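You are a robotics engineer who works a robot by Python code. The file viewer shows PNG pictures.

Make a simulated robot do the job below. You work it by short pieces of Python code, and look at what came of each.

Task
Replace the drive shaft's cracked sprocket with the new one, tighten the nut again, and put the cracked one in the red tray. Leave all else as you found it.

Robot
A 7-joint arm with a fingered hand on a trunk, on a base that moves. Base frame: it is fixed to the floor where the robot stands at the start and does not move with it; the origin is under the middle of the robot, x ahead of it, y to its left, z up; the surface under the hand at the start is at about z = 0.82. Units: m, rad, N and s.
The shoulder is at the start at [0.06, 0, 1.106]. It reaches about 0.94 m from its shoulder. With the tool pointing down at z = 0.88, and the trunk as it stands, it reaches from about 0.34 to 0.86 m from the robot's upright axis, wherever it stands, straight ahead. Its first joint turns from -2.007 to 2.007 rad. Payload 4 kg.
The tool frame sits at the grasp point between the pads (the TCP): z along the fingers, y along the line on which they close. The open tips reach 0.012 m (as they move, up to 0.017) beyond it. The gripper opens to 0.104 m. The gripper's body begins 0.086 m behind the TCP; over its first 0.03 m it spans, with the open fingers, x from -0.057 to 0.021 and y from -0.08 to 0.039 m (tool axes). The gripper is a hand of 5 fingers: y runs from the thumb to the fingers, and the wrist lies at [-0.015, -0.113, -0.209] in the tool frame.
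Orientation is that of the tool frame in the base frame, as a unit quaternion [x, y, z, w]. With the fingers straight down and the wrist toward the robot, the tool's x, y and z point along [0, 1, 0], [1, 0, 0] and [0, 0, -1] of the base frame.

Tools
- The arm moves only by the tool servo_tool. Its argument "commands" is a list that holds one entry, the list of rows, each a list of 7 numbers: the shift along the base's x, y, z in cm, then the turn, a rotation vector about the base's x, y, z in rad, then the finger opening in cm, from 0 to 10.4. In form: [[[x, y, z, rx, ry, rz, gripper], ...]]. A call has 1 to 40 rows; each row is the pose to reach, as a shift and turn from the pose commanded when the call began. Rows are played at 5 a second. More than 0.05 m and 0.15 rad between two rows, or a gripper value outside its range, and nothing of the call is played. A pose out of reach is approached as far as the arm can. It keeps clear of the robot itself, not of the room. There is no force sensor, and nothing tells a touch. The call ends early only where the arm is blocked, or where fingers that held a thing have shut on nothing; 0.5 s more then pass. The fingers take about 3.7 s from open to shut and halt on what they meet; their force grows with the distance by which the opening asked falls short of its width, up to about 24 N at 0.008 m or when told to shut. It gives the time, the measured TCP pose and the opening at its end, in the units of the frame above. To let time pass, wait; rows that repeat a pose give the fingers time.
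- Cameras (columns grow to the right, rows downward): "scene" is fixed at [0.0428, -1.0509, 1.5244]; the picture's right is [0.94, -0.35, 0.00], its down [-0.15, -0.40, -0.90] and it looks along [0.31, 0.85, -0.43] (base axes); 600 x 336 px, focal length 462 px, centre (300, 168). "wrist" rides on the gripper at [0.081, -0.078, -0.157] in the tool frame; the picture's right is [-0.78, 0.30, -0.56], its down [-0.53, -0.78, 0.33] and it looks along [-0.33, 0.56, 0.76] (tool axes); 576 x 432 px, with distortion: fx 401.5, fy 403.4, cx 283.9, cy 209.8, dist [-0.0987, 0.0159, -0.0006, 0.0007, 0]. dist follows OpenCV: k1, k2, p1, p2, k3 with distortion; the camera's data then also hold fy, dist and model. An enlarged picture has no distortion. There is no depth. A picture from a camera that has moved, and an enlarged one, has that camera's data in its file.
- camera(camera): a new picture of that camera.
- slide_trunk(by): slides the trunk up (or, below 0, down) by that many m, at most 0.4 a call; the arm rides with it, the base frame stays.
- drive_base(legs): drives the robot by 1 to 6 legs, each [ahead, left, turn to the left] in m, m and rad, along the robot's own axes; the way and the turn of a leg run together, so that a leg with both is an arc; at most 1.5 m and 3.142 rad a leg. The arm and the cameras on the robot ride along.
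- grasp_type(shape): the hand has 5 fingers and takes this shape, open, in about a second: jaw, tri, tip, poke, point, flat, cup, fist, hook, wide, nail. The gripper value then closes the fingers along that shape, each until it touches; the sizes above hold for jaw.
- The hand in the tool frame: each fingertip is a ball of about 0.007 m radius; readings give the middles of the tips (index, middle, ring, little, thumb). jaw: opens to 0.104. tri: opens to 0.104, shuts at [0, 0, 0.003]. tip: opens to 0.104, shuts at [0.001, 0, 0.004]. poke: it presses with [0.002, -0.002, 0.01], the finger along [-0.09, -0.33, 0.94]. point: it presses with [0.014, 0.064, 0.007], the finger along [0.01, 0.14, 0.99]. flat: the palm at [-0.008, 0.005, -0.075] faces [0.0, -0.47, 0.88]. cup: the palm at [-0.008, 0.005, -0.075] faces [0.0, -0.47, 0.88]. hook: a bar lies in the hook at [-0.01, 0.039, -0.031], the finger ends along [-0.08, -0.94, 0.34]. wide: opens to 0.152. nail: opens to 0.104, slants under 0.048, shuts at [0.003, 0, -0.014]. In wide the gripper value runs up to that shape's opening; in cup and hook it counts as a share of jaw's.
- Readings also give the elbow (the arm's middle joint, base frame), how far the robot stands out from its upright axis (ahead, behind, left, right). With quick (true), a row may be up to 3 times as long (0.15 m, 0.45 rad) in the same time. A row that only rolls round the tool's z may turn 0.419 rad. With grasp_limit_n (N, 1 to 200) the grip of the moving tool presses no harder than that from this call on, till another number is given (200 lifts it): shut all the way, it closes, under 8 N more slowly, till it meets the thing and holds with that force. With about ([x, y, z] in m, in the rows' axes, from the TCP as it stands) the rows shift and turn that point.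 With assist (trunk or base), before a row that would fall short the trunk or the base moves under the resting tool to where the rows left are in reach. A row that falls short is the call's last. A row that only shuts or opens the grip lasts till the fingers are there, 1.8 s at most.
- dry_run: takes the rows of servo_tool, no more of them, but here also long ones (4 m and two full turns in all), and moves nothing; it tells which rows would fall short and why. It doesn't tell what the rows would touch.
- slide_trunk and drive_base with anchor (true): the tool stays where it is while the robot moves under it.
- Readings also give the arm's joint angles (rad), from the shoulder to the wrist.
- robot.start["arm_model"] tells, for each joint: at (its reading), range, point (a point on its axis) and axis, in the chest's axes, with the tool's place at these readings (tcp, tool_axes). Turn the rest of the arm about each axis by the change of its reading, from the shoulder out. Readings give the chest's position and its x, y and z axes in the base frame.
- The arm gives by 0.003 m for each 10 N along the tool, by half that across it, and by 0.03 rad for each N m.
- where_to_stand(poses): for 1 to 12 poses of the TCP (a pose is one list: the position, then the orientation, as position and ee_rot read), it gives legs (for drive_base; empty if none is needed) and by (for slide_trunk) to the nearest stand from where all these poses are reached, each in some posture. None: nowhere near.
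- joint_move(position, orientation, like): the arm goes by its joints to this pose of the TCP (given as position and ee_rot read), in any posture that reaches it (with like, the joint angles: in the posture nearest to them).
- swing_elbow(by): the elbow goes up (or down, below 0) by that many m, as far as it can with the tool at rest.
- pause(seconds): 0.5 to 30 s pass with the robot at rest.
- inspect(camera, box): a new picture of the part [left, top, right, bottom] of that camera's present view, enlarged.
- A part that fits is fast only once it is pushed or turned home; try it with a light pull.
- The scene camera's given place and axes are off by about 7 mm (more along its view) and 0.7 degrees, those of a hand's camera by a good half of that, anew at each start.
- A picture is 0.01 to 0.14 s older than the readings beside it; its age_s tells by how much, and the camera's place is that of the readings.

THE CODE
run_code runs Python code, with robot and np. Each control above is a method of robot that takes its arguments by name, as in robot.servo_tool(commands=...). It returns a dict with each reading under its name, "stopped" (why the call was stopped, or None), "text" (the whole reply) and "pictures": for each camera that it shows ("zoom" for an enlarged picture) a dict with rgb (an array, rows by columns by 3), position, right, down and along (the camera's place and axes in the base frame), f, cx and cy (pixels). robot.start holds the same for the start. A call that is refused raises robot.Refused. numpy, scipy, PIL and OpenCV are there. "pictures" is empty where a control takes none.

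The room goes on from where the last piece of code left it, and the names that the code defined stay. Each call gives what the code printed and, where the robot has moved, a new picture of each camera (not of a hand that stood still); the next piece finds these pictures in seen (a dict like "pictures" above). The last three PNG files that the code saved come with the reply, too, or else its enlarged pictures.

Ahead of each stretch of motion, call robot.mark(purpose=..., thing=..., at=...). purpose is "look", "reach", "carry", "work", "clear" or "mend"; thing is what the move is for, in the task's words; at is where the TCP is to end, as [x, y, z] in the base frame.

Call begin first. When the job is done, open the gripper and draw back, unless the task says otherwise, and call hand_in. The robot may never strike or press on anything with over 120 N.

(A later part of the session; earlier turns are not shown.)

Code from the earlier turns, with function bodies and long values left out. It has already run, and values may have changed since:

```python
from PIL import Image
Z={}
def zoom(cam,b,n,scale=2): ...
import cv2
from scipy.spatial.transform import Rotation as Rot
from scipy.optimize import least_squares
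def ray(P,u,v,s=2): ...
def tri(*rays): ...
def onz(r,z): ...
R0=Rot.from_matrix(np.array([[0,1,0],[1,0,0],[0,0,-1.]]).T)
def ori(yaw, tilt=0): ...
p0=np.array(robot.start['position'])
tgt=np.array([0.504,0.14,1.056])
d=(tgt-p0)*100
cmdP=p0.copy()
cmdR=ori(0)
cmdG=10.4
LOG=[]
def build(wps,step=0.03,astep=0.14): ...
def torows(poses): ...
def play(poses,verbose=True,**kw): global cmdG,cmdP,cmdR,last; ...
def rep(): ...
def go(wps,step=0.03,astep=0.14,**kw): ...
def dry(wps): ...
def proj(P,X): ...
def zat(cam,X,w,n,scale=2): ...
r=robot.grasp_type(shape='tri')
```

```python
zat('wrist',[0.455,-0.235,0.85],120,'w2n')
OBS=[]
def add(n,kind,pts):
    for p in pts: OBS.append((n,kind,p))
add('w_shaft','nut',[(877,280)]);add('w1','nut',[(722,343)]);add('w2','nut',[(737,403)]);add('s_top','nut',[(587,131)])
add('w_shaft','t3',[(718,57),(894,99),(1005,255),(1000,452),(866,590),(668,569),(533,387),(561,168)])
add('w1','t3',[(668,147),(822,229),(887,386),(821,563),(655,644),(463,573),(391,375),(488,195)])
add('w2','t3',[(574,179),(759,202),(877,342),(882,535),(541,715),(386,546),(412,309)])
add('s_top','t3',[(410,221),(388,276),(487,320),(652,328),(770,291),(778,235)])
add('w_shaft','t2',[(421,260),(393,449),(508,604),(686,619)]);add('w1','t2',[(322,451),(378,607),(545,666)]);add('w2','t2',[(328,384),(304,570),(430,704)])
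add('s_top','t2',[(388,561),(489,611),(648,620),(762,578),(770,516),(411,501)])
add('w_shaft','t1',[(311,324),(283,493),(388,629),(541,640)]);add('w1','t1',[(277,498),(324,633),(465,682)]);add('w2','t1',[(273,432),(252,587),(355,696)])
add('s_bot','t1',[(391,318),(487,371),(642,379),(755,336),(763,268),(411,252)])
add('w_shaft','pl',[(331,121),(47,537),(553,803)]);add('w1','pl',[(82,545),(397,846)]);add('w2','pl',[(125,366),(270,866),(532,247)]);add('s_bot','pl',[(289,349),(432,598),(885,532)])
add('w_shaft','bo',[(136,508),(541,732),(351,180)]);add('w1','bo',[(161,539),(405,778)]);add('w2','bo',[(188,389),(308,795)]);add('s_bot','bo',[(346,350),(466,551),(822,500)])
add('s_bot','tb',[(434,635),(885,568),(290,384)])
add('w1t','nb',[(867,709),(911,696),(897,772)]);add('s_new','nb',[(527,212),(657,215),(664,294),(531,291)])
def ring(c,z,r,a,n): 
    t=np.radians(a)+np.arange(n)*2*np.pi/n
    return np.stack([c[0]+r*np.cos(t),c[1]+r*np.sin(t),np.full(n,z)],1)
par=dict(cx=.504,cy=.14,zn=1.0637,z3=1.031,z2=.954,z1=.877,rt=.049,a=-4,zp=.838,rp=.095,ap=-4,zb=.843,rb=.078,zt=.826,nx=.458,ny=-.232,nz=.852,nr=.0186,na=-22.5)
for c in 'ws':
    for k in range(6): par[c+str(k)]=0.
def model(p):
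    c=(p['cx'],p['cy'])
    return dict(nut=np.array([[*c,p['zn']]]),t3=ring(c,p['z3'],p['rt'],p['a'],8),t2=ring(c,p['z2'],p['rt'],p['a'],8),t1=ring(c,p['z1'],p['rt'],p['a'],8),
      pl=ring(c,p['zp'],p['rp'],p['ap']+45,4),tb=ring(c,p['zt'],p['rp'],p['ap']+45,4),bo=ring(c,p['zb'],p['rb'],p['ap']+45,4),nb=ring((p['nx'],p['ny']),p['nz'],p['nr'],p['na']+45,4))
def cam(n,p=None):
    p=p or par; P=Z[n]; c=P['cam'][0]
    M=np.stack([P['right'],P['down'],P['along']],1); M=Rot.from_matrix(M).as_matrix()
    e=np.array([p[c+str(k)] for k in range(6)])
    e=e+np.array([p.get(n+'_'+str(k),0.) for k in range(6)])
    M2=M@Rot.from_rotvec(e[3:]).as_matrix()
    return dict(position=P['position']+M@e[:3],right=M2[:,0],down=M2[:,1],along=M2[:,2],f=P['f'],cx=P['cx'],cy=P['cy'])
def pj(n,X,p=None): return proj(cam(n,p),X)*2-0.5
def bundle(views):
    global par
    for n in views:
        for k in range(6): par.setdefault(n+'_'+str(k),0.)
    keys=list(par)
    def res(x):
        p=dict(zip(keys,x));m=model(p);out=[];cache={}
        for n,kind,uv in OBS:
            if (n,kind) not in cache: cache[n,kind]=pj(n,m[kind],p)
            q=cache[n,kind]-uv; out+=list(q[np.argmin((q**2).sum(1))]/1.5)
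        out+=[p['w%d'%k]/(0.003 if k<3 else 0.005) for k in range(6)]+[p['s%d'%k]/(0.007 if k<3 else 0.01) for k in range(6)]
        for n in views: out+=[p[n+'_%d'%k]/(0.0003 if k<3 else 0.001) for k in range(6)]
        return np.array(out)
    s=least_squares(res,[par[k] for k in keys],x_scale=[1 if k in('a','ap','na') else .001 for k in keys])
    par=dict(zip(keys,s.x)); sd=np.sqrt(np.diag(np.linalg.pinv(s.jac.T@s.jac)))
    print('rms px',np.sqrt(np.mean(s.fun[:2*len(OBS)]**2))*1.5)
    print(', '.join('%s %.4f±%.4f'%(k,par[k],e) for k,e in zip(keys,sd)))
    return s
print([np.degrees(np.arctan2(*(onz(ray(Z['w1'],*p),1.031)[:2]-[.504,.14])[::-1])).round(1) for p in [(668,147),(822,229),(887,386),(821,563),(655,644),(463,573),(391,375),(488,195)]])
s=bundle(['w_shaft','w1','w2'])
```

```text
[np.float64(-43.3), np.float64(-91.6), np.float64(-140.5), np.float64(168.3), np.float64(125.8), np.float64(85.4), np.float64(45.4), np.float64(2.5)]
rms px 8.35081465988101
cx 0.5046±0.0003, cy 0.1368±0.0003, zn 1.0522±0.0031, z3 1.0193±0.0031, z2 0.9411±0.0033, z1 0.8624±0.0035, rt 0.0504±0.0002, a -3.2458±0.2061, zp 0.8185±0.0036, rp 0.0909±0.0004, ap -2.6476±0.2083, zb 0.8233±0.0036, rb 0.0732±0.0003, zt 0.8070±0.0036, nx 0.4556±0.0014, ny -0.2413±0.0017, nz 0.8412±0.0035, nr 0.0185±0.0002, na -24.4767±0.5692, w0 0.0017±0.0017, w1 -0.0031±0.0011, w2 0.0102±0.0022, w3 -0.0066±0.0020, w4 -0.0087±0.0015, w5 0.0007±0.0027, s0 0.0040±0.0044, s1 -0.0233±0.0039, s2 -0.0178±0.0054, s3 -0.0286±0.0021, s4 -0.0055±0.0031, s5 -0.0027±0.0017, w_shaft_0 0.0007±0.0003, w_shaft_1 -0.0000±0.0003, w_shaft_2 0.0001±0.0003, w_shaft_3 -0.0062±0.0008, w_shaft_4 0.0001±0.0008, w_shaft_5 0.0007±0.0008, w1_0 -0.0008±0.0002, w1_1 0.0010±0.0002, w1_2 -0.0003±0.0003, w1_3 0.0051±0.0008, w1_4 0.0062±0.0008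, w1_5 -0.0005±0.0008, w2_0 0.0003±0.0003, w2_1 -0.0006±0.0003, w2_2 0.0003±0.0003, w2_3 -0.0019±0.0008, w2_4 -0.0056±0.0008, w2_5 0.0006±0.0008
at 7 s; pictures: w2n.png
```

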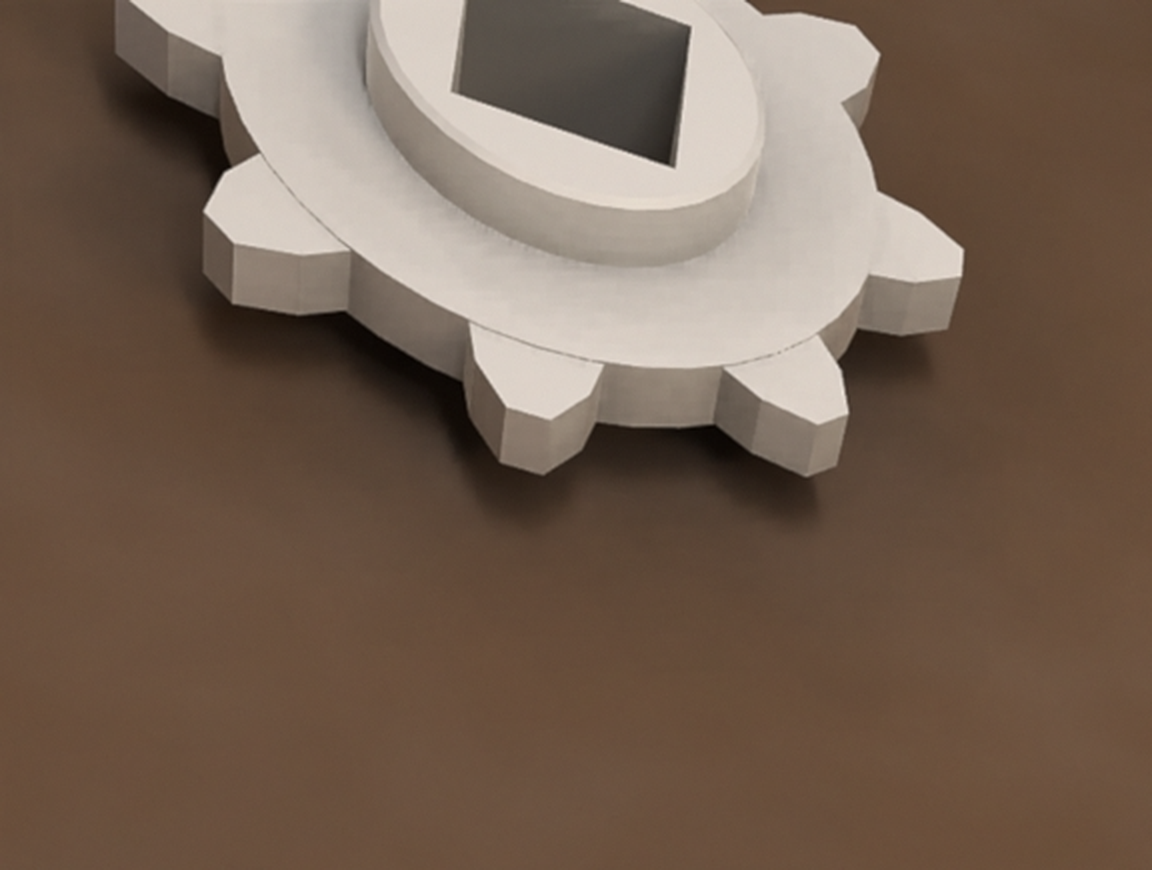

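```python
for (n,k,uv),e in zip(OBS,s.fun[:2*len(OBS)].reshape(-1,2)*1.5): print(n,k,uv,e.round(1))
for n in ('w_shaft','w1','w1t','w2','w2n'):
    P=Z[n]; M=np.stack([P['right'],P['down'],P['along']],1)
    print(n,P['rot'].inv().apply(P['position']-P['tcp']),(P['rot'].inv()*Rot.from_matrix(M)).as_rotvec(),P['f'],P['cx'],P['cy'],P['rgb'].shape)
```

```text
w_shaft nut (877, 280) [2.9 1.1]
w1 nut (722, 343) [-1.9  4. ]
w2 nut (737, 403) [1.6 0.1]
s_top nut (587, 131) [1.6 0.7]
w_shaft t3 (718, 57) [-1.1 -3.1]
w_shaft t3 (894, 99) [ 0.2 -4.2]
w_shaft t3 (1005, 255) [ 0.9 -2.6]
w_shaft t3 (1000, 452) [ 0.3 -1.8]
w_shaft t3 (866, 590) [ 2.1 -1.4]
w_shaft t3 (668, 569) [1.8 1.8]
w_shaft t3 (533, 387) [3.1 1.2]
w_shaft t3 (561, 168) [ 1.8 -0.7]
w1 t3 (668, 147) [-5.6  2.2]
w1 t3 (822, 229) [-3.7  2.3]
w1 t3 (887, 386) [-2.9  6.4]
w1 t3 (821, 563) [ 5.9 -0.9]
w1 t3 (655, 644) [0.7 4.8]
w1 t3 (463, 573) [-2.1  1.2]
w1 t3 (391, 375) [-4.  -1.4]
w1 t3 (488, 195) [-4.9  1.7]
w2 t3 (574, 179) [ 1.8 -2.2]
w2 t3 (759, 202) [ 1.6 -1.8]
w2 t3 (877, 342) [ 2.2 -1.8]
w2 t3 (882, 535) [ 2.9 -0.8]
w2 t3 (541, 715) [3.4 1. ]
w2 t3 (386, 546) [ 0.1 -1.3]
w2 t3 (412, 309) [-1.5 -1. ]
s_top t3 (410, 221) [ 1.  -2.5]
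s_top t3 (388, 276) [5.3 1.4]
s_top t3 (487, 320) [4.9 5.5]
s_top t3 (652, 328) [-1.5  4. ]
s_top t3 (770, 291) [-0.5  1.6]
s_top t3 (778, 235) [ 0.1 -2.1]
w_shaft t2 (421, 260) [-1.3 -5.2]
w_shaft t2 (393, 449) [-1.5 -3.2]
w_shaft t2 (508, 604) [-1.9 -3.3]
w_shaft t2 (686, 619) [-2.6 -4.5]
w1 t2 (322, 451) [-3.2 -3.4]
w1 t2 (378, 607) [-0.2  4.4]
w1 t2 (545, 666) [-3.9  5. ]
w2 t2 (328, 384) [ 2.7 -3.2]
w2 t2 (304, 570) [ 3.5 -1.4]
w2 t2 (430, 704) [ 2.4 -2. ]
s_top t2 (388, 561) [7.5 0.8]
s_top t2 (489, 611) [2.6 3.2]
s_top t2 (648, 620) [-1.9  1.2]
s_top t2 (762, 578) [0.2 0.3]
s_top t2 (770, 516) [ 0.7 -2.7]
s_top t2 (411, 501) [ 1.7 -3.4]
w_shaft t1 (311, 324) [ 1.1 -3.4]
w_shaft t1 (283, 493) [ 1.  -4.4]
w_shaft t1 (388, 629) [-3.8 -6.1]
w_shaft t1 (541, 640) [ 3.  -5.9]
w1 t1 (277, 498) [-5.4  0.8]
w1 t1 (324, 633) [-3.3  4.1]
w1 t1 (465, 682) [-4.   4.5]
w2 t1 (273, 432) [ 5.3 -3.5]
w2 t1 (252, 587) [ 5.2 -3.1]
w2 t1 (355, 696) [ 5.1 -2.9]
s_bot t1 (391, 318) [6.5 0.4]
s_bot t1 (487, 371) [4.3 3.6]
s_bot t1 (642, 379) [-0.1  3.1]
s_bot t1 (755, 336) [0.1 0.1]
s_bot t1 (763, 268) [ 0.6 -1.7]
s_bot t1 (411, 252) [ 3.3 -2.6]
w_shaft pl (331, 121) [16.  -4.9]
w_shaft pl (47, 537) [12.2 27.9]
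w_shaft pl (553, 803) [-29.2  -0.4]
w1 pl (82, 545) [  0.2 -18.4]
w1 pl (397, 846) [22.9 -2. ]
w2 pl (125, 366) [-11.7  26.4]
w2 pl (270, 866) [-17.1 -16.9]
w2 pl (532, 247) [15.3  9. ]
s_bot pl (289, 349) [-5.3 10.9]
s_bot pl (432, 598) [-13.4  -2.4]
s_bot pl (885, 532) [  8.6 -13.2]
w_shaft bo (136, 508) [ 6.9 30.5]
w_shaft bo (541, 732) [-28.6  -0.1]
w_shaft bo (351, 180) [17.7 -4.9]
w1 bo (161, 539) [ -1.6 -16.4]
w1 bo (405, 778) [22.1 -1. ]
w2 bo (188, 389) [-10.   26.8]
w2 bo (308, 795) [-16.8 -16.3]
s_bot bo (346, 350) [-6.   9.3]
s_bot bo (466, 551) [-14.6  -3.5]
s_bot bo (822, 500) [ 10.1 -13.3]
s_bot tb (434, 635) [-15.2  -0.7]
s_bot tb (885, 568) [  7.1 -11.1]
s_bot tb (290, 384) [-5.6 12.7]
w1t nb (867, 709) [14.2 -5.8]
w1t nb (911, 696) [-29.8   7.2]
w1t nb (897, 772) [14.2 -4.6]
s_new nb (527, 212) [ 3.3 -2.3]
s_new nb (657, 215) [0.6 1.1]
s_new nb (664, 294) [-4.4  2.6]
s_new nb (531, 291) [-1.4 -1. ]
w_shaft [ 0.0814 -0.0787 -0.1554] [-0.6746  0.6738  2.5069] 1007.0 509.3 -37.0 (435, 576, 3)
w1 [ 0.0804 -0.0779 -0.1587] [-0.6712  0.673   2.5054] 719.2 531.9 73.1 (435, 576, 3)
w1t [ 0.0804 -0.0779 -0.1587] [-0.6712  0.673   2.5054] 927.2 378.3 498.5 (435, 576, 3)
w2 [ 0.0815 -0.0767 -0.1561] [-0.6743  0.6729  2.5058] 651.8 476.9 44.6 (435, 576, 3)
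w2n [ 0.0815 -0.0767 -0.1561] [-0.6743  0.6729  2.5058] 1658.2 1270.8 936.5 (435, 576, 3)
at 7 s; pictures: none, as the robot has not moved
```

```python
def rect(c,z,a,b,ang):
    R=Rot.from_euler('z',ang,degrees=True)
    return R.apply([[a,b,0],[-a,b,0],[-a,-b,0],[a,-b,0]])+[c[0],c[1],z]
par=dict(cx=.504,cy=.137,zn=1.06,z3=1.028,z2=.951,z1=.874,rt=.049,a=-4,zp=.832,pa=.06,pb=.07,ap=-4,zb=.837,ba=.048,bb=.058,zt=.822,nx=.454,ny=-.238,nz=.856,nr=.0186,na=-22.5)
for c in 'ws':
    for k in range(6): par[c+str(k)]=0.
def model(p):
    c=(p['cx'],p['cy'])
    m=dict(nut=np.array([[*c,p['zn']]]),t3=ring(c,p['z3'],p['rt'],p['a'],8),t2=ring(c,p['z2'],p['rt'],p['a'],8),t1=ring(c,p['z1'],p['rt'],p['a'],8),
      pl=rect(c,p['zp'],p['pa'],p['pb'],p['ap']),tb=rect(c,p['zt'],p['pa'],p['pb'],p['ap']),bo=rect(c,p['zb'],p['ba'],p['bb'],p['ap']))
    nb=ring((p['nx'],p['ny']),p['nz'],p['nr'],p['na']+45,4)
    for i in range(4): m['nb%d'%i]=nb[i:i+1]
    return m
OBS=[o for o in OBS if o[1]!='nb']
for i,p in zip((1,0,3,2),[(527,212),(657,215),(664,294),(531,291)]): add('s_new','nb%d'%i,[p])
for i,p in zip((0,3,1),[(867,709),(911,696),(897,772)]): add('w1t','nb%d'%i,[p])
for i,p in zip((0,1,2),[(451,91),(676,168),(691,26)]): add('w2n','nb%d'%i,[p])
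ALIAS={'w1t':'w1','w2n':'w2'}
def cam(n,p=None):
    p=p or par; P=Z[n]; c=P['cam'][0]
    M=np.stack([P['right'],P['down'],P['along']],1); M=Rot.from_matrix(M).as_matrix()
    e=np.array([p[c+str(k)] for k in range(6)])
    e=e+np.array([p.get(ALIAS.get(n,n)+'_'+str(k),0.) for k in range(6)])
    M2=M@Rot.from_rotvec(e[3:]).as_matrix()
    return dict(position=P['position']+M@e[:3],right=M2[:,0],down=M2[:,1],along=M2[:,2],f=P['f'],cx=P['cx'],cy=P['cy'])
s=bundle(['w_shaft','w1','w2'])
for (n,k,uv),e in zip(OBS,s.fun[:2*len(OBS)].reshape(-1,2)*1.5):
    if np.abs(e).max()>2.5: print(n,k,uv,e.round(1))
for n in ('w_shaft','w1','w2'):
    P=Z[n]; M=np.stack([P['right'],P['down'],P['along']],1)
    print(n,P['cmdR'].inv().apply(P['position']-P['cmdP']),(P['cmdR'].inv()*Rot.from_matrix(M)).as_rotvec(), P['position']-P['rot'].apply([.081,-.078,-.157])-P['cmdP'])
```

```text
rms px 1.6270434703832624
cx 0.5050±0.0003, cy 0.1385±0.0003, zn 1.0575±0.0031, z3 1.0248±0.0031, z2 0.9477±0.0033, z1 0.8708±0.0034, rt 0.0505±0.0002, a -3.3772±0.2029, zp 0.8285±0.0036, pa 0.0599±0.0003, pb 0.0699±0.0003, ap -3.4186±0.2060, zb 0.8330±0.0035, ba 0.0473±0.0002, bb 0.0572±0.0003, zt 0.8177±0.0036, nx 0.4486±0.0014, ny -0.2511±0.0018, nz 0.8546±0.0034, nr 0.0183±0.0001, na -22.3840±0.3577, w0 0.0040±0.0017, w1 -0.0034±0.0011, w2 0.0036±0.0022, w3 -0.0039±0.0020, w4 -0.0058±0.0015, w5 0.0020±0.0027, s0 0.0009±0.0044, s1 0.0057±0.0038, s2 -0.0045±0.0053, s3 -0.0030±0.0020, s4 -0.0029±0.0031, s5 -0.0040±0.0016, w_shaft_0 -0.0000±0.0003, w_shaft_1 0.0001±0.0003, w_shaft_2 0.0000±0.0003, w_shaft_3 -0.0002±0.0008, w_shaft_4 -0.0006±0.0008, w_shaft_5 0.0006±0.0008, w1_0 -0.0001±0.0002, w1_1 -0.0002±0.0002, w1_2 0.0000±0.0003, w1_3 -0.0002±0.0007, w1_4 0.0004±0.0007, w1_5 -0.0002±0.0008, w2_0 0.0002±0.0003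, w2_1 0.0000±0.0003, w2_2 -0.0000±0.0003, w2_3 0.0002±0.0008, w2_4 -0.0000±0.0008, w2_5 -0.0003±0.0007
w1 t3 (668, 147) [-4.1  0.7]
w1 t3 (887, 386) [-1.7  4.6]
w1 t3 (821, 563) [ 6.9 -3.1]
w1 t3 (391, 375) [-2.  -3.5]
w1 t3 (488, 195) [-3.1  0.1]
w_shaft t2 (421, 260) [-0.3 -3.1]
w1 t2 (322, 451) [ 0.9 -6.8]
w1 t2 (378, 607) [3.8 1. ]
s_top t2 (388, 561) [3.1 0.8]
s_top t2 (648, 620) [-3.2 -0.6]
w_shaft t1 (311, 324) [ 3.4 -0.3]
w_shaft t1 (283, 493) [ 2.6 -0.5]
w_shaft t1 (541, 640) [5.5 0.2]
w1 t1 (277, 498) [ 0.3 -3.7]
w_shaft pl (331, 121) [-2.7 -0.7]
w_shaft pl (47, 537) [ 2.9 -1.7]
w_shaft [ 0.0816 -0.0785 -0.1554] [-0.6758  0.6714  2.5064] [-0.0007  0.0004 -0.0016]
w1 [ 0.0788 -0.0774 -0.157 ] [-0.6717  0.6728  2.5063] [-0.002  -0.0011  0.    ]
w2 [ 0.0809 -0.0762 -0.1564] [-0.6721  0.6799  2.5097] [-0.0015 -0.0018 -0.0006]
at 7 s; pictures: none, as the robot has not moved
```

```python
def over(n,pts=(),circles=(),lines=(),out='ov.png'):
    im=cv2.resize(Z[n]['rgb'],None,fx=2,fy=2,interpolation=cv2.INTER_CUBIC).copy(); C=cam(n)
    for X in pts:
        for u,v in pj(n,X): cv2.circle(im,(int(round(u)),int(round(v))),2,(255,0,0),-1)
    for X,r in circles:
        u,v=pj(n,X)[0]; d=(X-C['position'])@C['along']; cv2.circle(im,(int(u),int(v)),int(r/d*C['f']*2),(255,255,0),1)
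    for i,L in enumerate(lines):
        cv2.polylines(im,[(pj(n,L)*16).astype(np.int32)],True,[(255,0,0),(0,255,0),(0,255,255),(255,0,255)][i%4],1,cv2.LINE_AA,4)
    Image.fromarray(im).save(out)
cmdP=cmdP+np.array([-.0011,-.0006,-.0005])
T=cmdP+cmdR.apply(np.array(last['fingertips']))
c=(par['cx'],par['cy'])
Ls=[ring(c,par['zn'],.022,0,40),ring(c,par['zn']-.02,.023,0,40),ring(c,par['z3'],.023,0,40),ring(c,par['z3'],.039,0,60),ring(c,par['z3']-.012,.039,0,60)]
over('s2',circles=[(T[i],.007) for i in (0,1,4)],lines=Ls,out='o1.png')
over('w2',circles=[(T[i],.007) for i in (0,1,4)],lines=Ls,out='o2.png')
over('s_top',lines=[ring(c,par['z3']-.024,.023,0,40),ring(c,par['z2']+.012,.023,0,40),ring(c,par['z2'],.023,0,40),ring(c,par['z2']-.024,.023,0,40)],out='o3.png')
```

```text
at 7 s; pictures: o1.png, o2.png, o3.png
```

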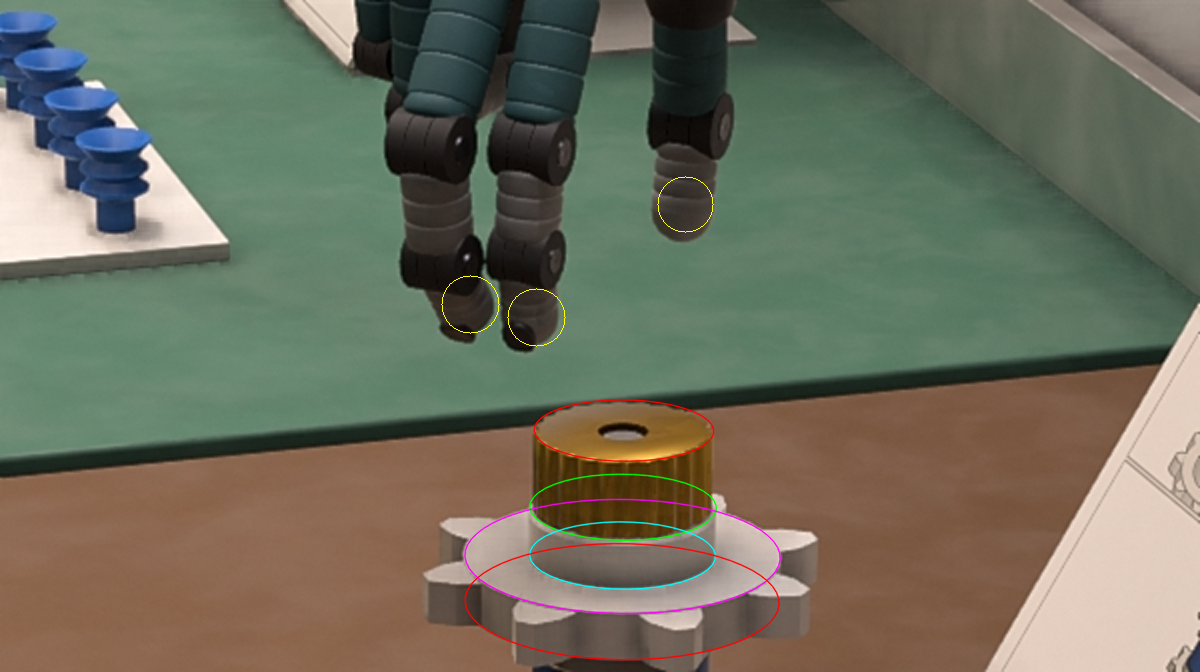

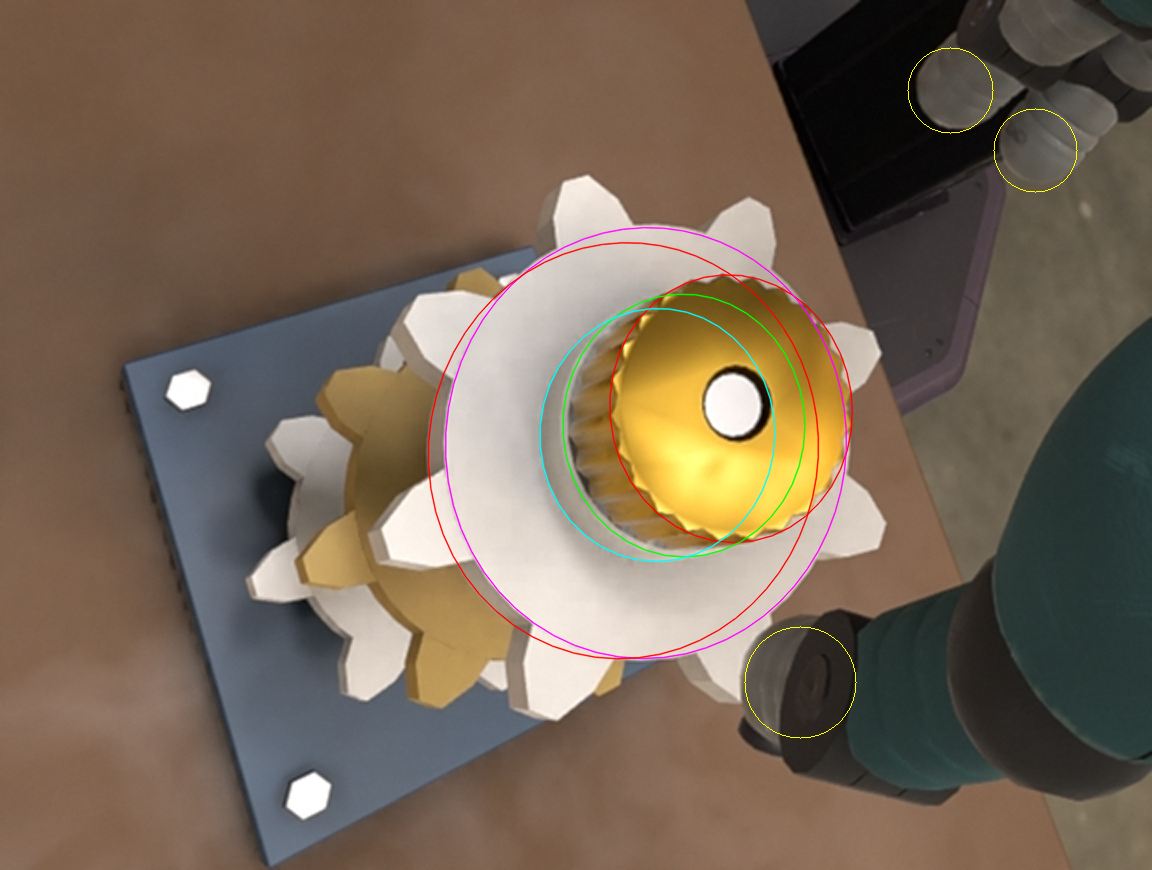

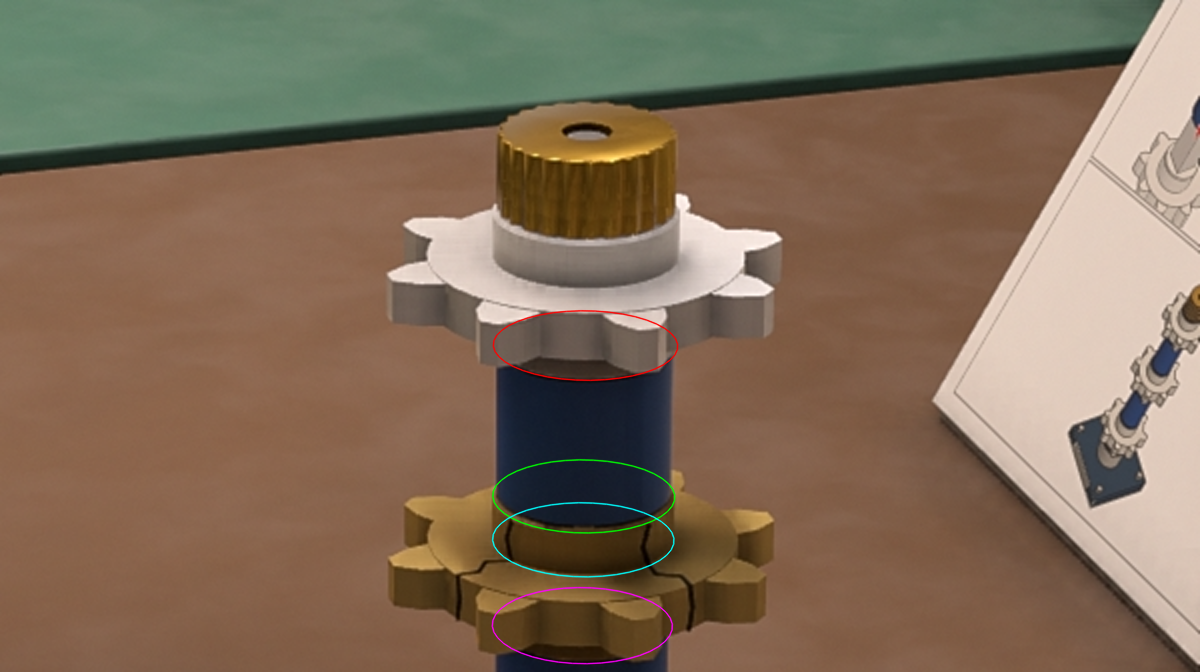

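```python
def torows(poses):
    out=[];prev=np.zeros(3)
    for p,r,g in poses:
        rv=(r*cmdR.inv()).as_rotvec();a=np.linalg.norm(rv)
        if a>1e-6:
            alt=rv*(a-2*np.pi)/a
            if np.linalg.norm(alt-prev)<np.linalg.norm(rv-prev): rv=alt
        prev=rv; out.append([*((p-cmdP)*100),*rv,float(g)])
    return out
C=np.array([.505,.1385])
go([([*C,1.078],None,6.4,0.02),([*C,1.054],None,5.6,0.012)],verbose=False)
go([(cmdP,None,0)])
zat('wrist',[*C,1.05],300,'w3')
zat('scene',[*C,1.05],100,'s3')
rows=[[0,0,0,0,0,np.radians(a),0] for a in range(20,381,20)]
print(robot.dry_run(commands=[rows])['text'])
```

```text
t 10.0 pos [0.5048, 0.139, 1.0547] err mm [-0.2  0.5  0.7] rot err deg [-0.36  0.04 -0.16] w 0.0338
 tips [[0.0092, 0.0245, 0.0036], [-0.0088, 0.0231, 0.0046], [-0.0253, -0.0066, -0.0623], [-0.0358, -0.0072, -0.0675], [0.0004, -0.0266, 0.0029]]
 q [-0.49, 0.726, -0.154, 1.152, -0.117, 1.881, 2.787] trunk [-0.686, 0.304]
would fall short: row 18, 19 (row 18: joint 6, 7 at its end (1 is at the shoulder); short by 0.001 m and 0.122 rad; another posture of the arm reaches the last pose; with assist the robot looks for a place from which the rows are in reach)
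fingertips at the last pose, as now bent (base frame): [[0.501, 0.113, 1.051], [0.486, 0.123, 1.051], [0.487, 0.157, 1.117], [0.478, 0.163, 1.123], [0.519, 0.162, 1.052]]
at 10 s; pictures: scene, wrist, w3.png, s3.png
```

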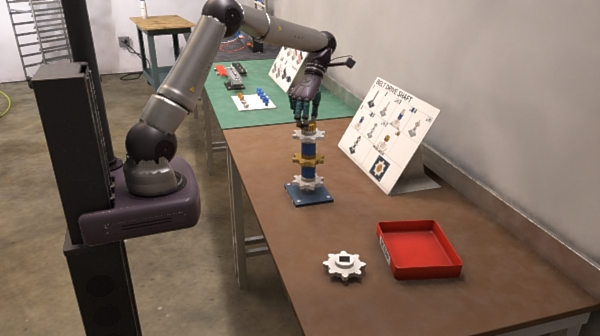

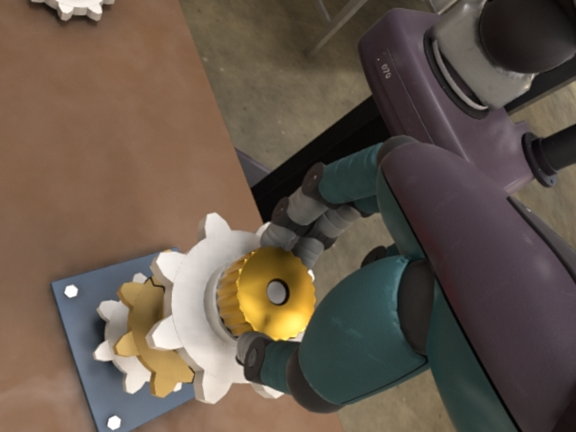

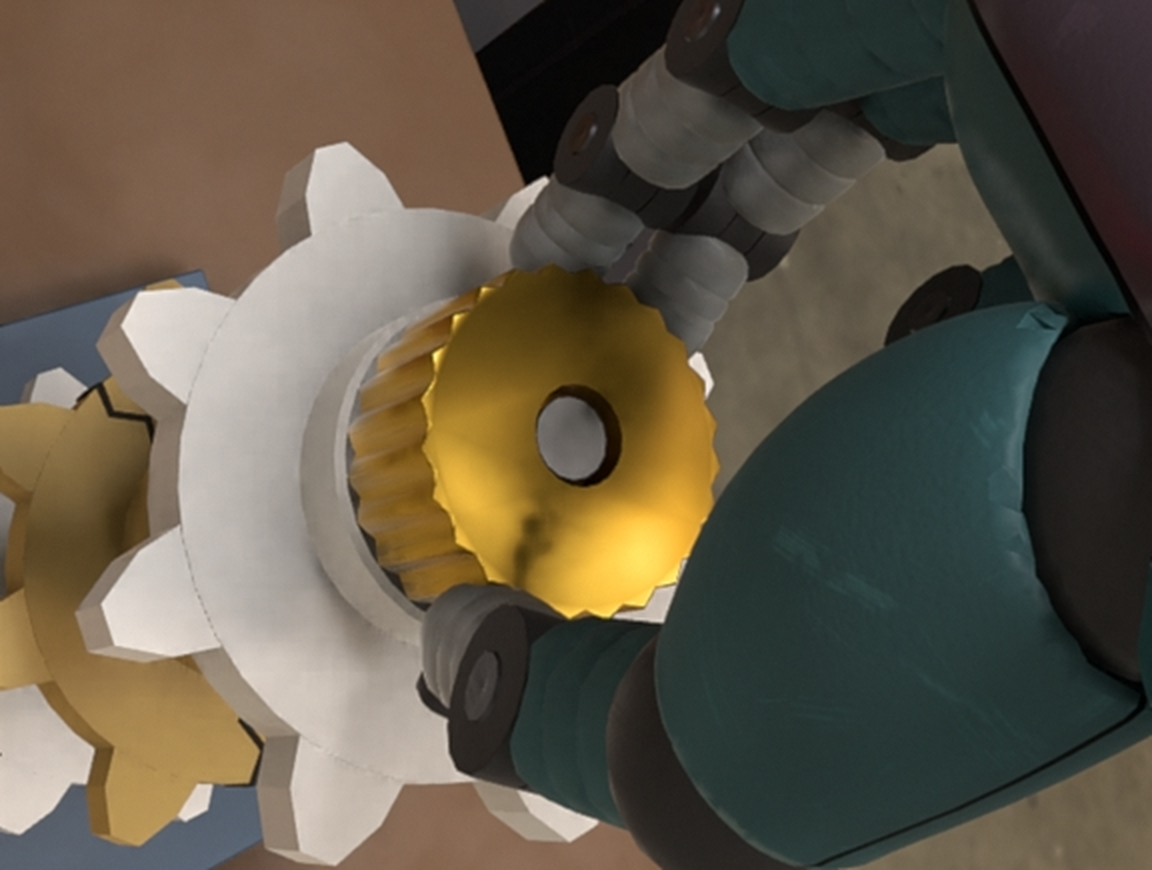

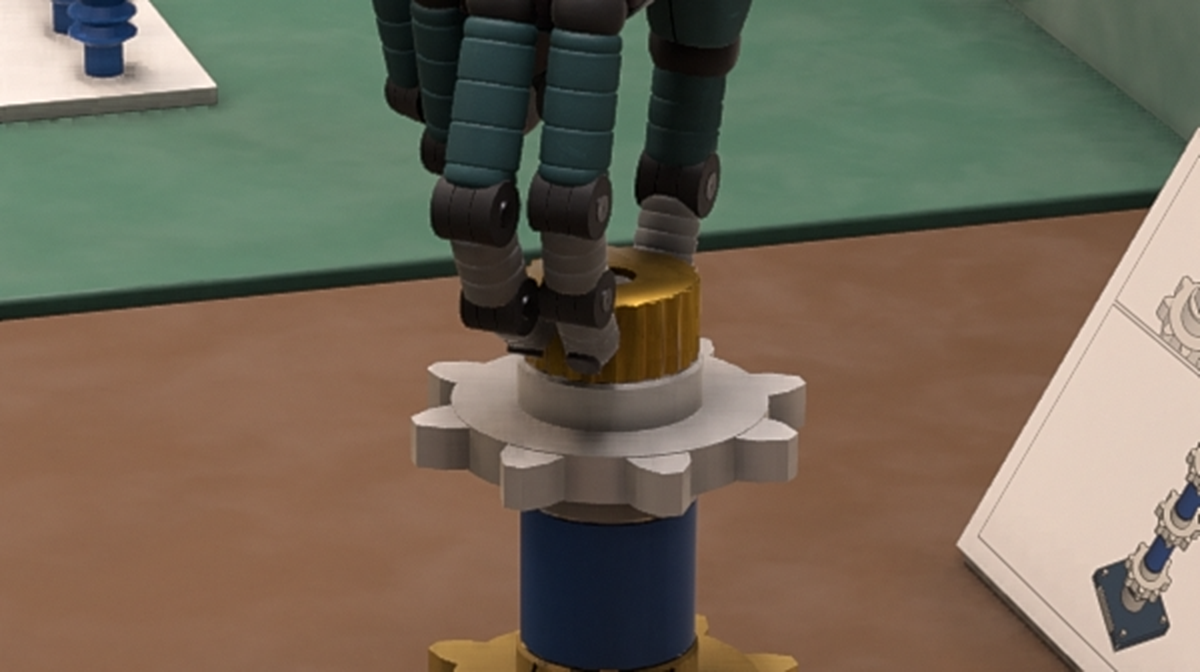

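```python
YAW=-140
def roll(to,dz=0,g=None,per=14,**kw):
    global YAW
    n=int(np.ceil(abs(to-YAW)/per)); g=cmdG if g is None else g
    ps=[(cmdP+[0,0,dz*i/n],ori(YAW+(to-YAW)*i/n),g) for i in range(1,n+1)]
    YAW=to
    return play(ps,**kw)
robot.mark(purpose='work',thing='nut',at=[.505,.1385,1.054])
roll(-20,per=10)
zat('wrist',[*C,1.05],300,'w4')
zat('scene',[*C,1.05],100,'s4')
```

```text
t 13.0 pos [0.5073, 0.1395, 1.0547] err mm [2.3 1.  0.7] rot err deg [ 0.07 -0.09  0.05] w 0.0319
 tips [[0.0092, 0.0245, 0.0036], [-0.0088, 0.0231, 0.0046], [-0.0248, -0.0035, -0.066], [-0.0369, -0.0055, -0.071], [-0.0009, -0.0262, 0.0035]]
 q [-0.394, 0.209, 0.066, 1.913, -0.773, 0.693, 1.332] trunk [-0.686, 0.304]
at 13 s; pictures: scene, wrist, w4.png, s4.png
```

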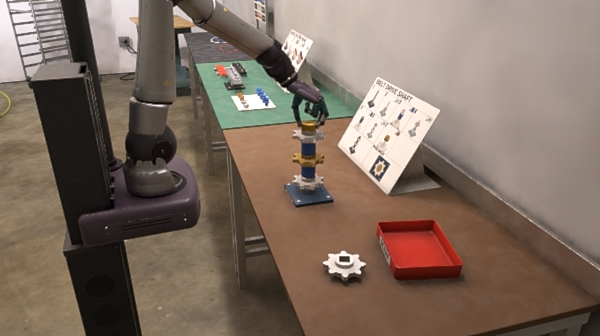

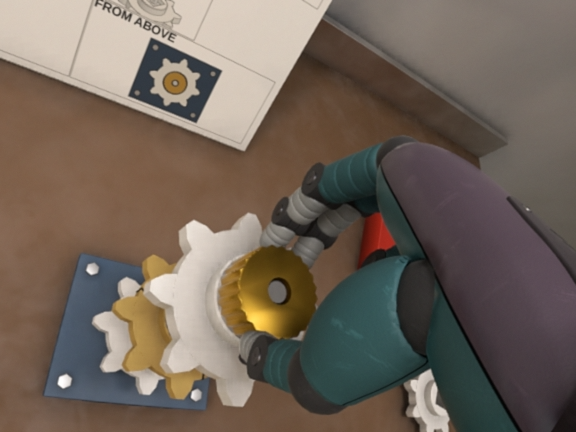

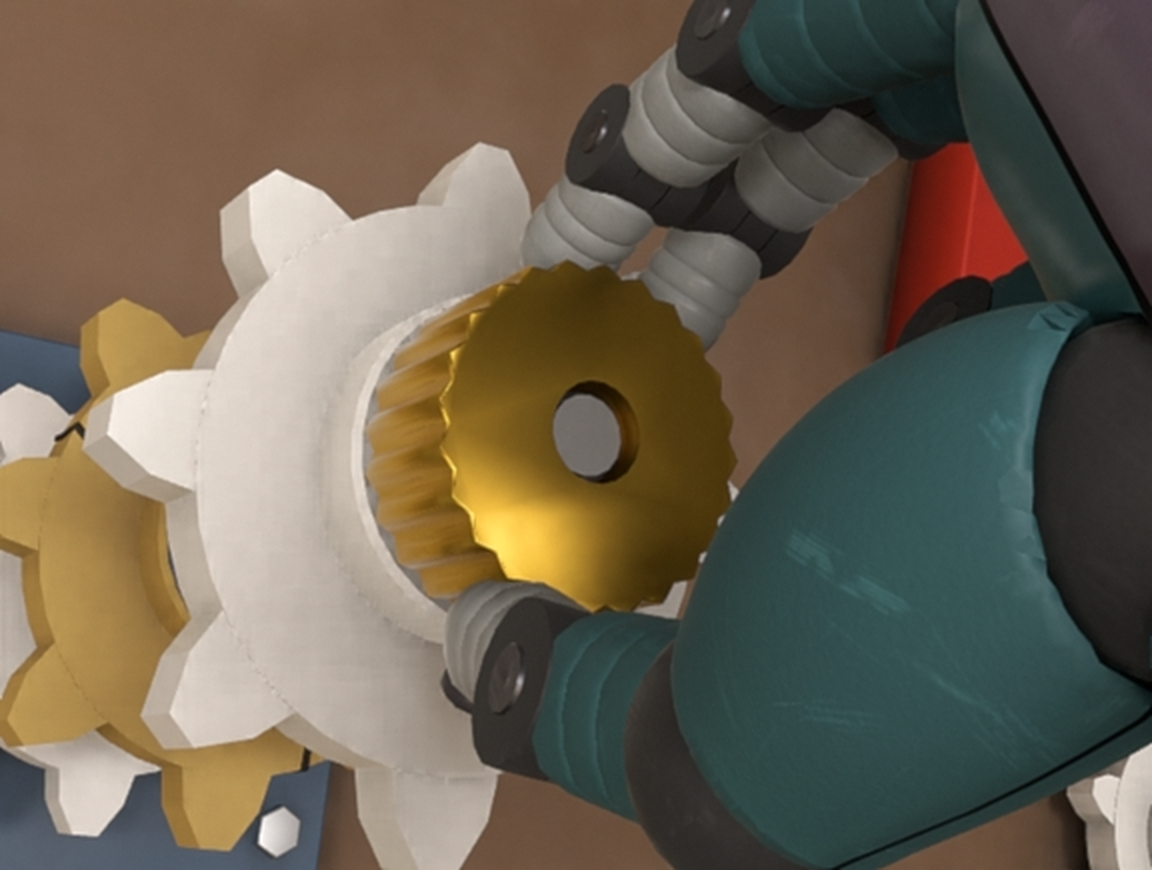

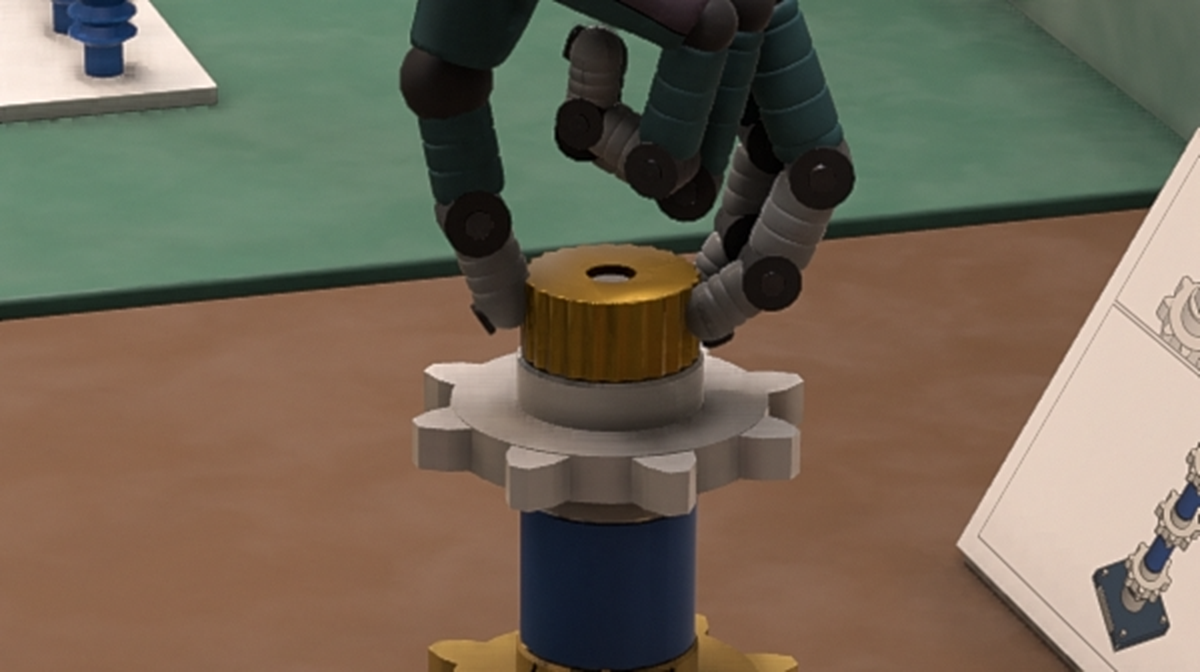

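```python
roll(195,dz=0.002,per=14)
zat('wrist',[*C,1.05],300,'w5')
zat('scene',[*C,1.05],100,'s5')
```

```text
t 16.7 pos [0.5048, 0.1394, 1.0557] err mm [-0.2  0.9 -0.3] rot err deg [-0.04  0.32 -0.05] w 0.0327
 tips [[0.0092, 0.0245, 0.0036], [-0.0096, 0.0229, 0.0022], [-0.0248, -0.0035, -0.066], [-0.0369, -0.0055, -0.071], [0.0003, -0.0276, 0.0032]]
 q [0.108, 0.913, 0.887, 1.08, -0.41, 2.014, -2.709] trunk [-0.686, 0.304]
at 17 s; pictures: scene, wrist, w5.png, s5.png
```

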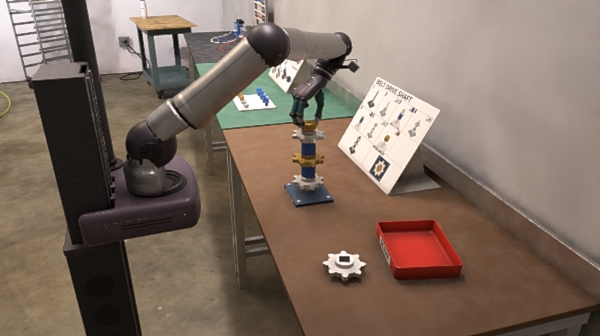

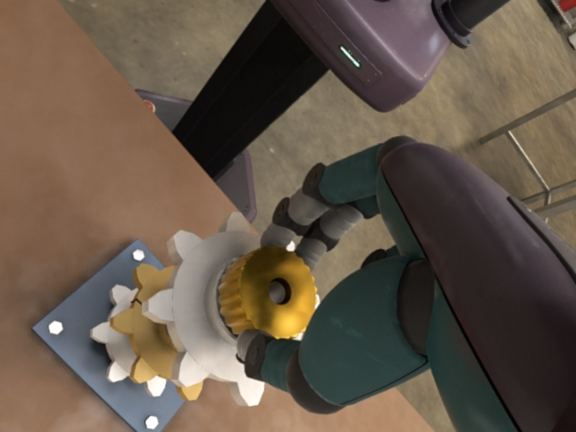

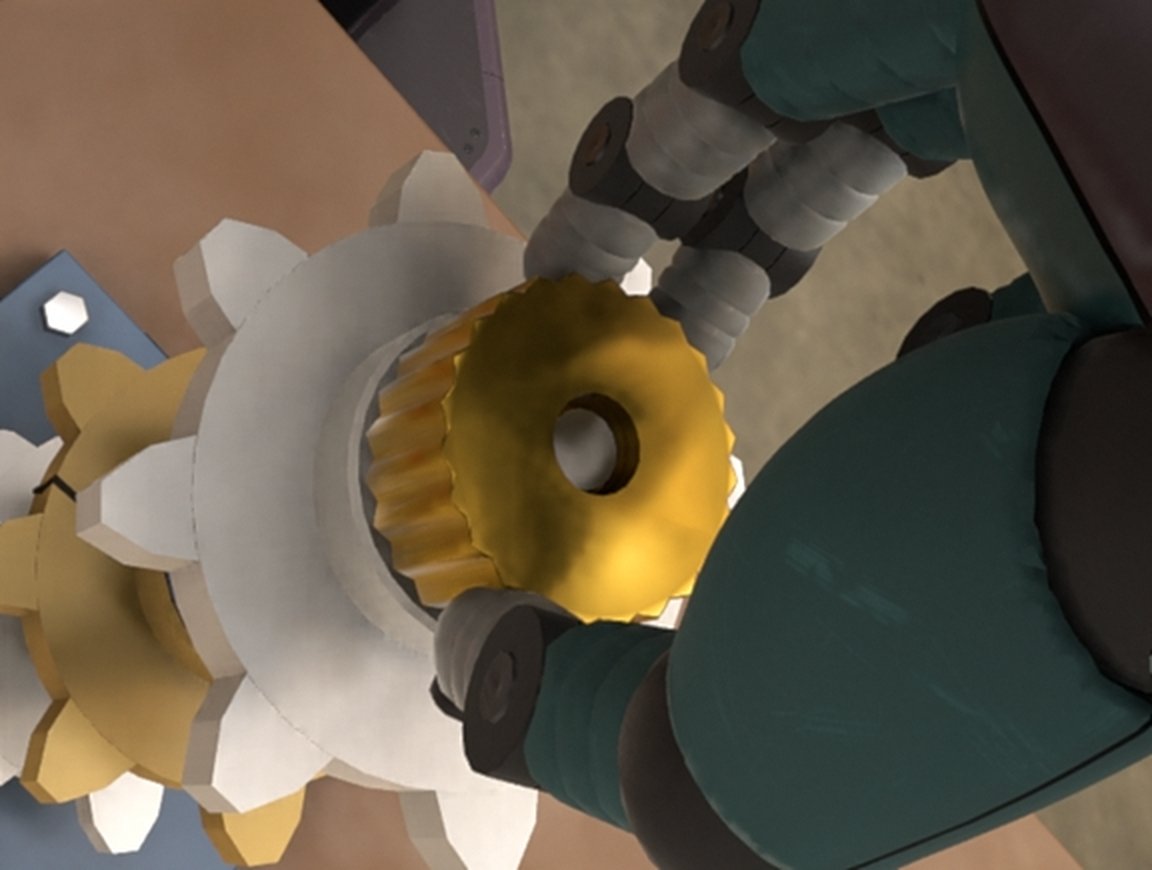

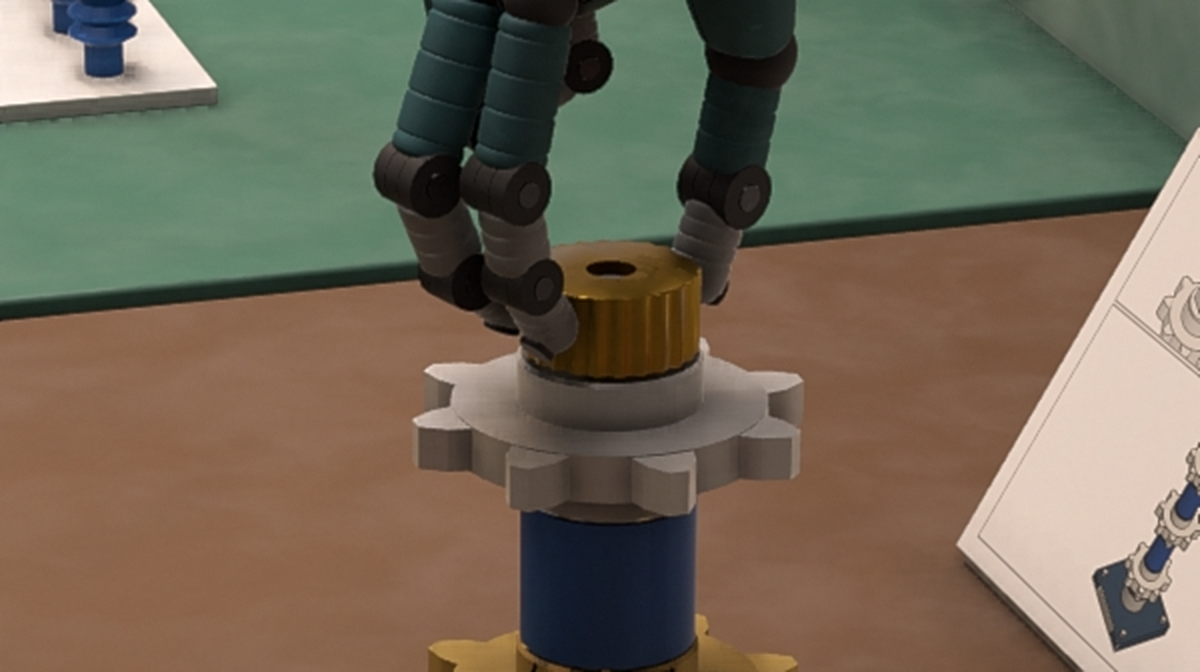

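```python
go([(cmdP+[0,0,0.003],None,None)],step=0.002)
zat('scene',[*C,1.05],100,'s6')
def nutshift(a,b):
    A=cv2.cvtColor(Z[a]['rgb'],cv2.COLOR_RGB2GRAY);B=cv2.cvtColor(Z[b]['rgb'],cv2.COLOR_RGB2GRAY)
    print(A[120:142,305]);print(B[120:142,305])
nutshift('s5','s6')
```

```text
t 17.4 pos [0.5048, 0.1395, 1.0562] err mm [-0.2  1.  -2.8] rot err deg [-0.04  0.32  0.11] w 0.0325
 tips [[0.0092, 0.0245, 0.0036], [-0.0096, 0.0229, 0.0022], [-0.0248, -0.0035, -0.066], [-0.0369, -0.0055, -0.071], [0.0003, -0.0276, 0.0032]]
 q [0.093, 0.897, 0.846, 1.082, -0.387, 2.007, -2.726] trunk [-0.686, 0.304]
[105 104 104 102 100  99  99  96  98  97  53  12   7   8   7   6   8  48
  89  76  68  67]
[106 103 103 102 100 100  99  97  98  97  52  12   7   7   7   5   8  47
  88  76  69  68]
at 17 s; pictures: scene, wrist, s6.png
```

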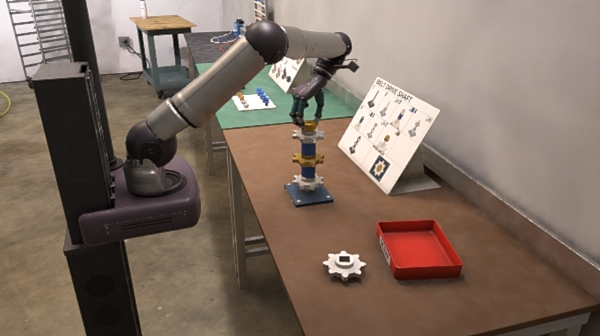

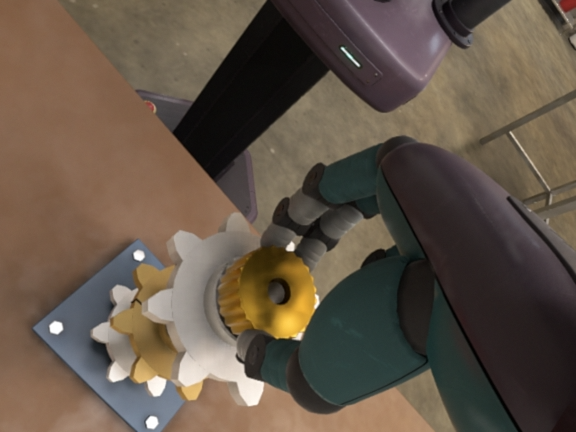

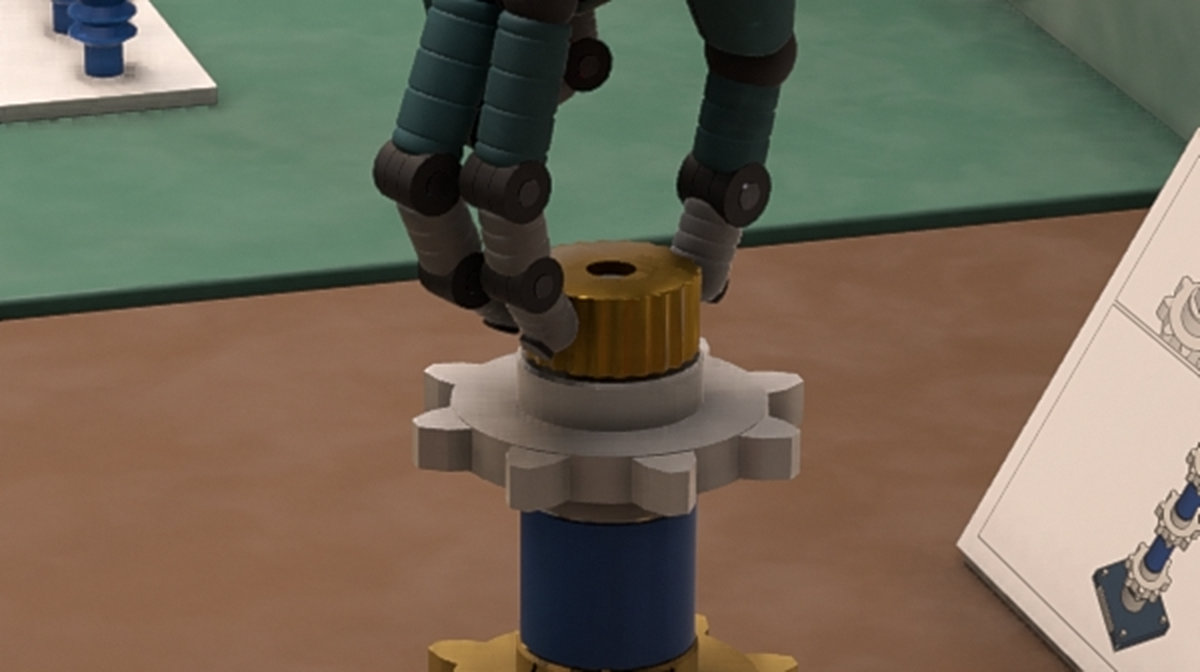

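```python
def rollposes(p0_,p1_,y0,y1,g,per):
    n=int(np.ceil(abs(y1-y0)/per)); p0_=np.array(p0_);p1_=np.array(p1_)
    return [(p0_+(p1_-p0_)*i/n,ori(y0+(y1-y0)*i/n),g) for i in range(1,n+1)]
robot.mark(purpose='work',thing='nut',at=[.505,.1385,1.059])
pA=np.array([*C,1.0555])
ps=[(pA,cmdR,0),(pA,cmdR,5.6)]+rollposes(pA,pA,195,-140,5.6,20)+[(pA,ori(-140),0)]
play(ps); YAW=-140
zat('scene',[*C,1.05],100,'s7')
if not last['stopped']:
    roll(20,dz=0.003,per=14)
    zat('scene',[*C,1.05],100,'s8')
    nutshift('s7','s8')
```

```text
t 24.3 pos [0.5066, 0.1387, 1.0558] err mm [1.6 0.2 0.3] rot err deg [-0.2  -0.16  0.2 ] w 0.036
 tips [[0.0092, 0.0245, 0.0036], [-0.0092, 0.0244, 0.0041], [-0.0251, -0.0063, -0.0623], [-0.036, -0.0077, -0.0677], [0.0003, -0.0276, 0.0032]]
 q [-0.583, 0.74, -0.325, 1.15, -0.038, 1.873, 2.714] trunk [-0.686, 0.304]
t 27.4 pos [0.5056, 0.1391, 1.0565] err mm [ 0.6  0.6 -2. ] rot err deg [-0.29 -0.22  0.2 ] w 0.0333
 tips [[0.0081, 0.0251, 0.0043], [-0.0093, 0.0255, 0.004], [-0.0249, -0.0043, -0.0656], [-0.0369, -0.0061, -0.0702], [0.0005, -0.0256, 0.0015]]
 q [-0.066, 0.161, 0.195, 1.972, 0.08, 0.365, -0.173] trunk [-0.686, 0.304]
[81 79 81 80 80 82 84 86 86 80 80 89 98 67 36 34 40 39 39 38 38 36]
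[ 99 101 101 104  99 100 100  91  96  41   8  11   9   9   7   4  37  91
  92  95 101 108]
at 27 s; pictures: scene, wrist, s7.png, s8.png
```

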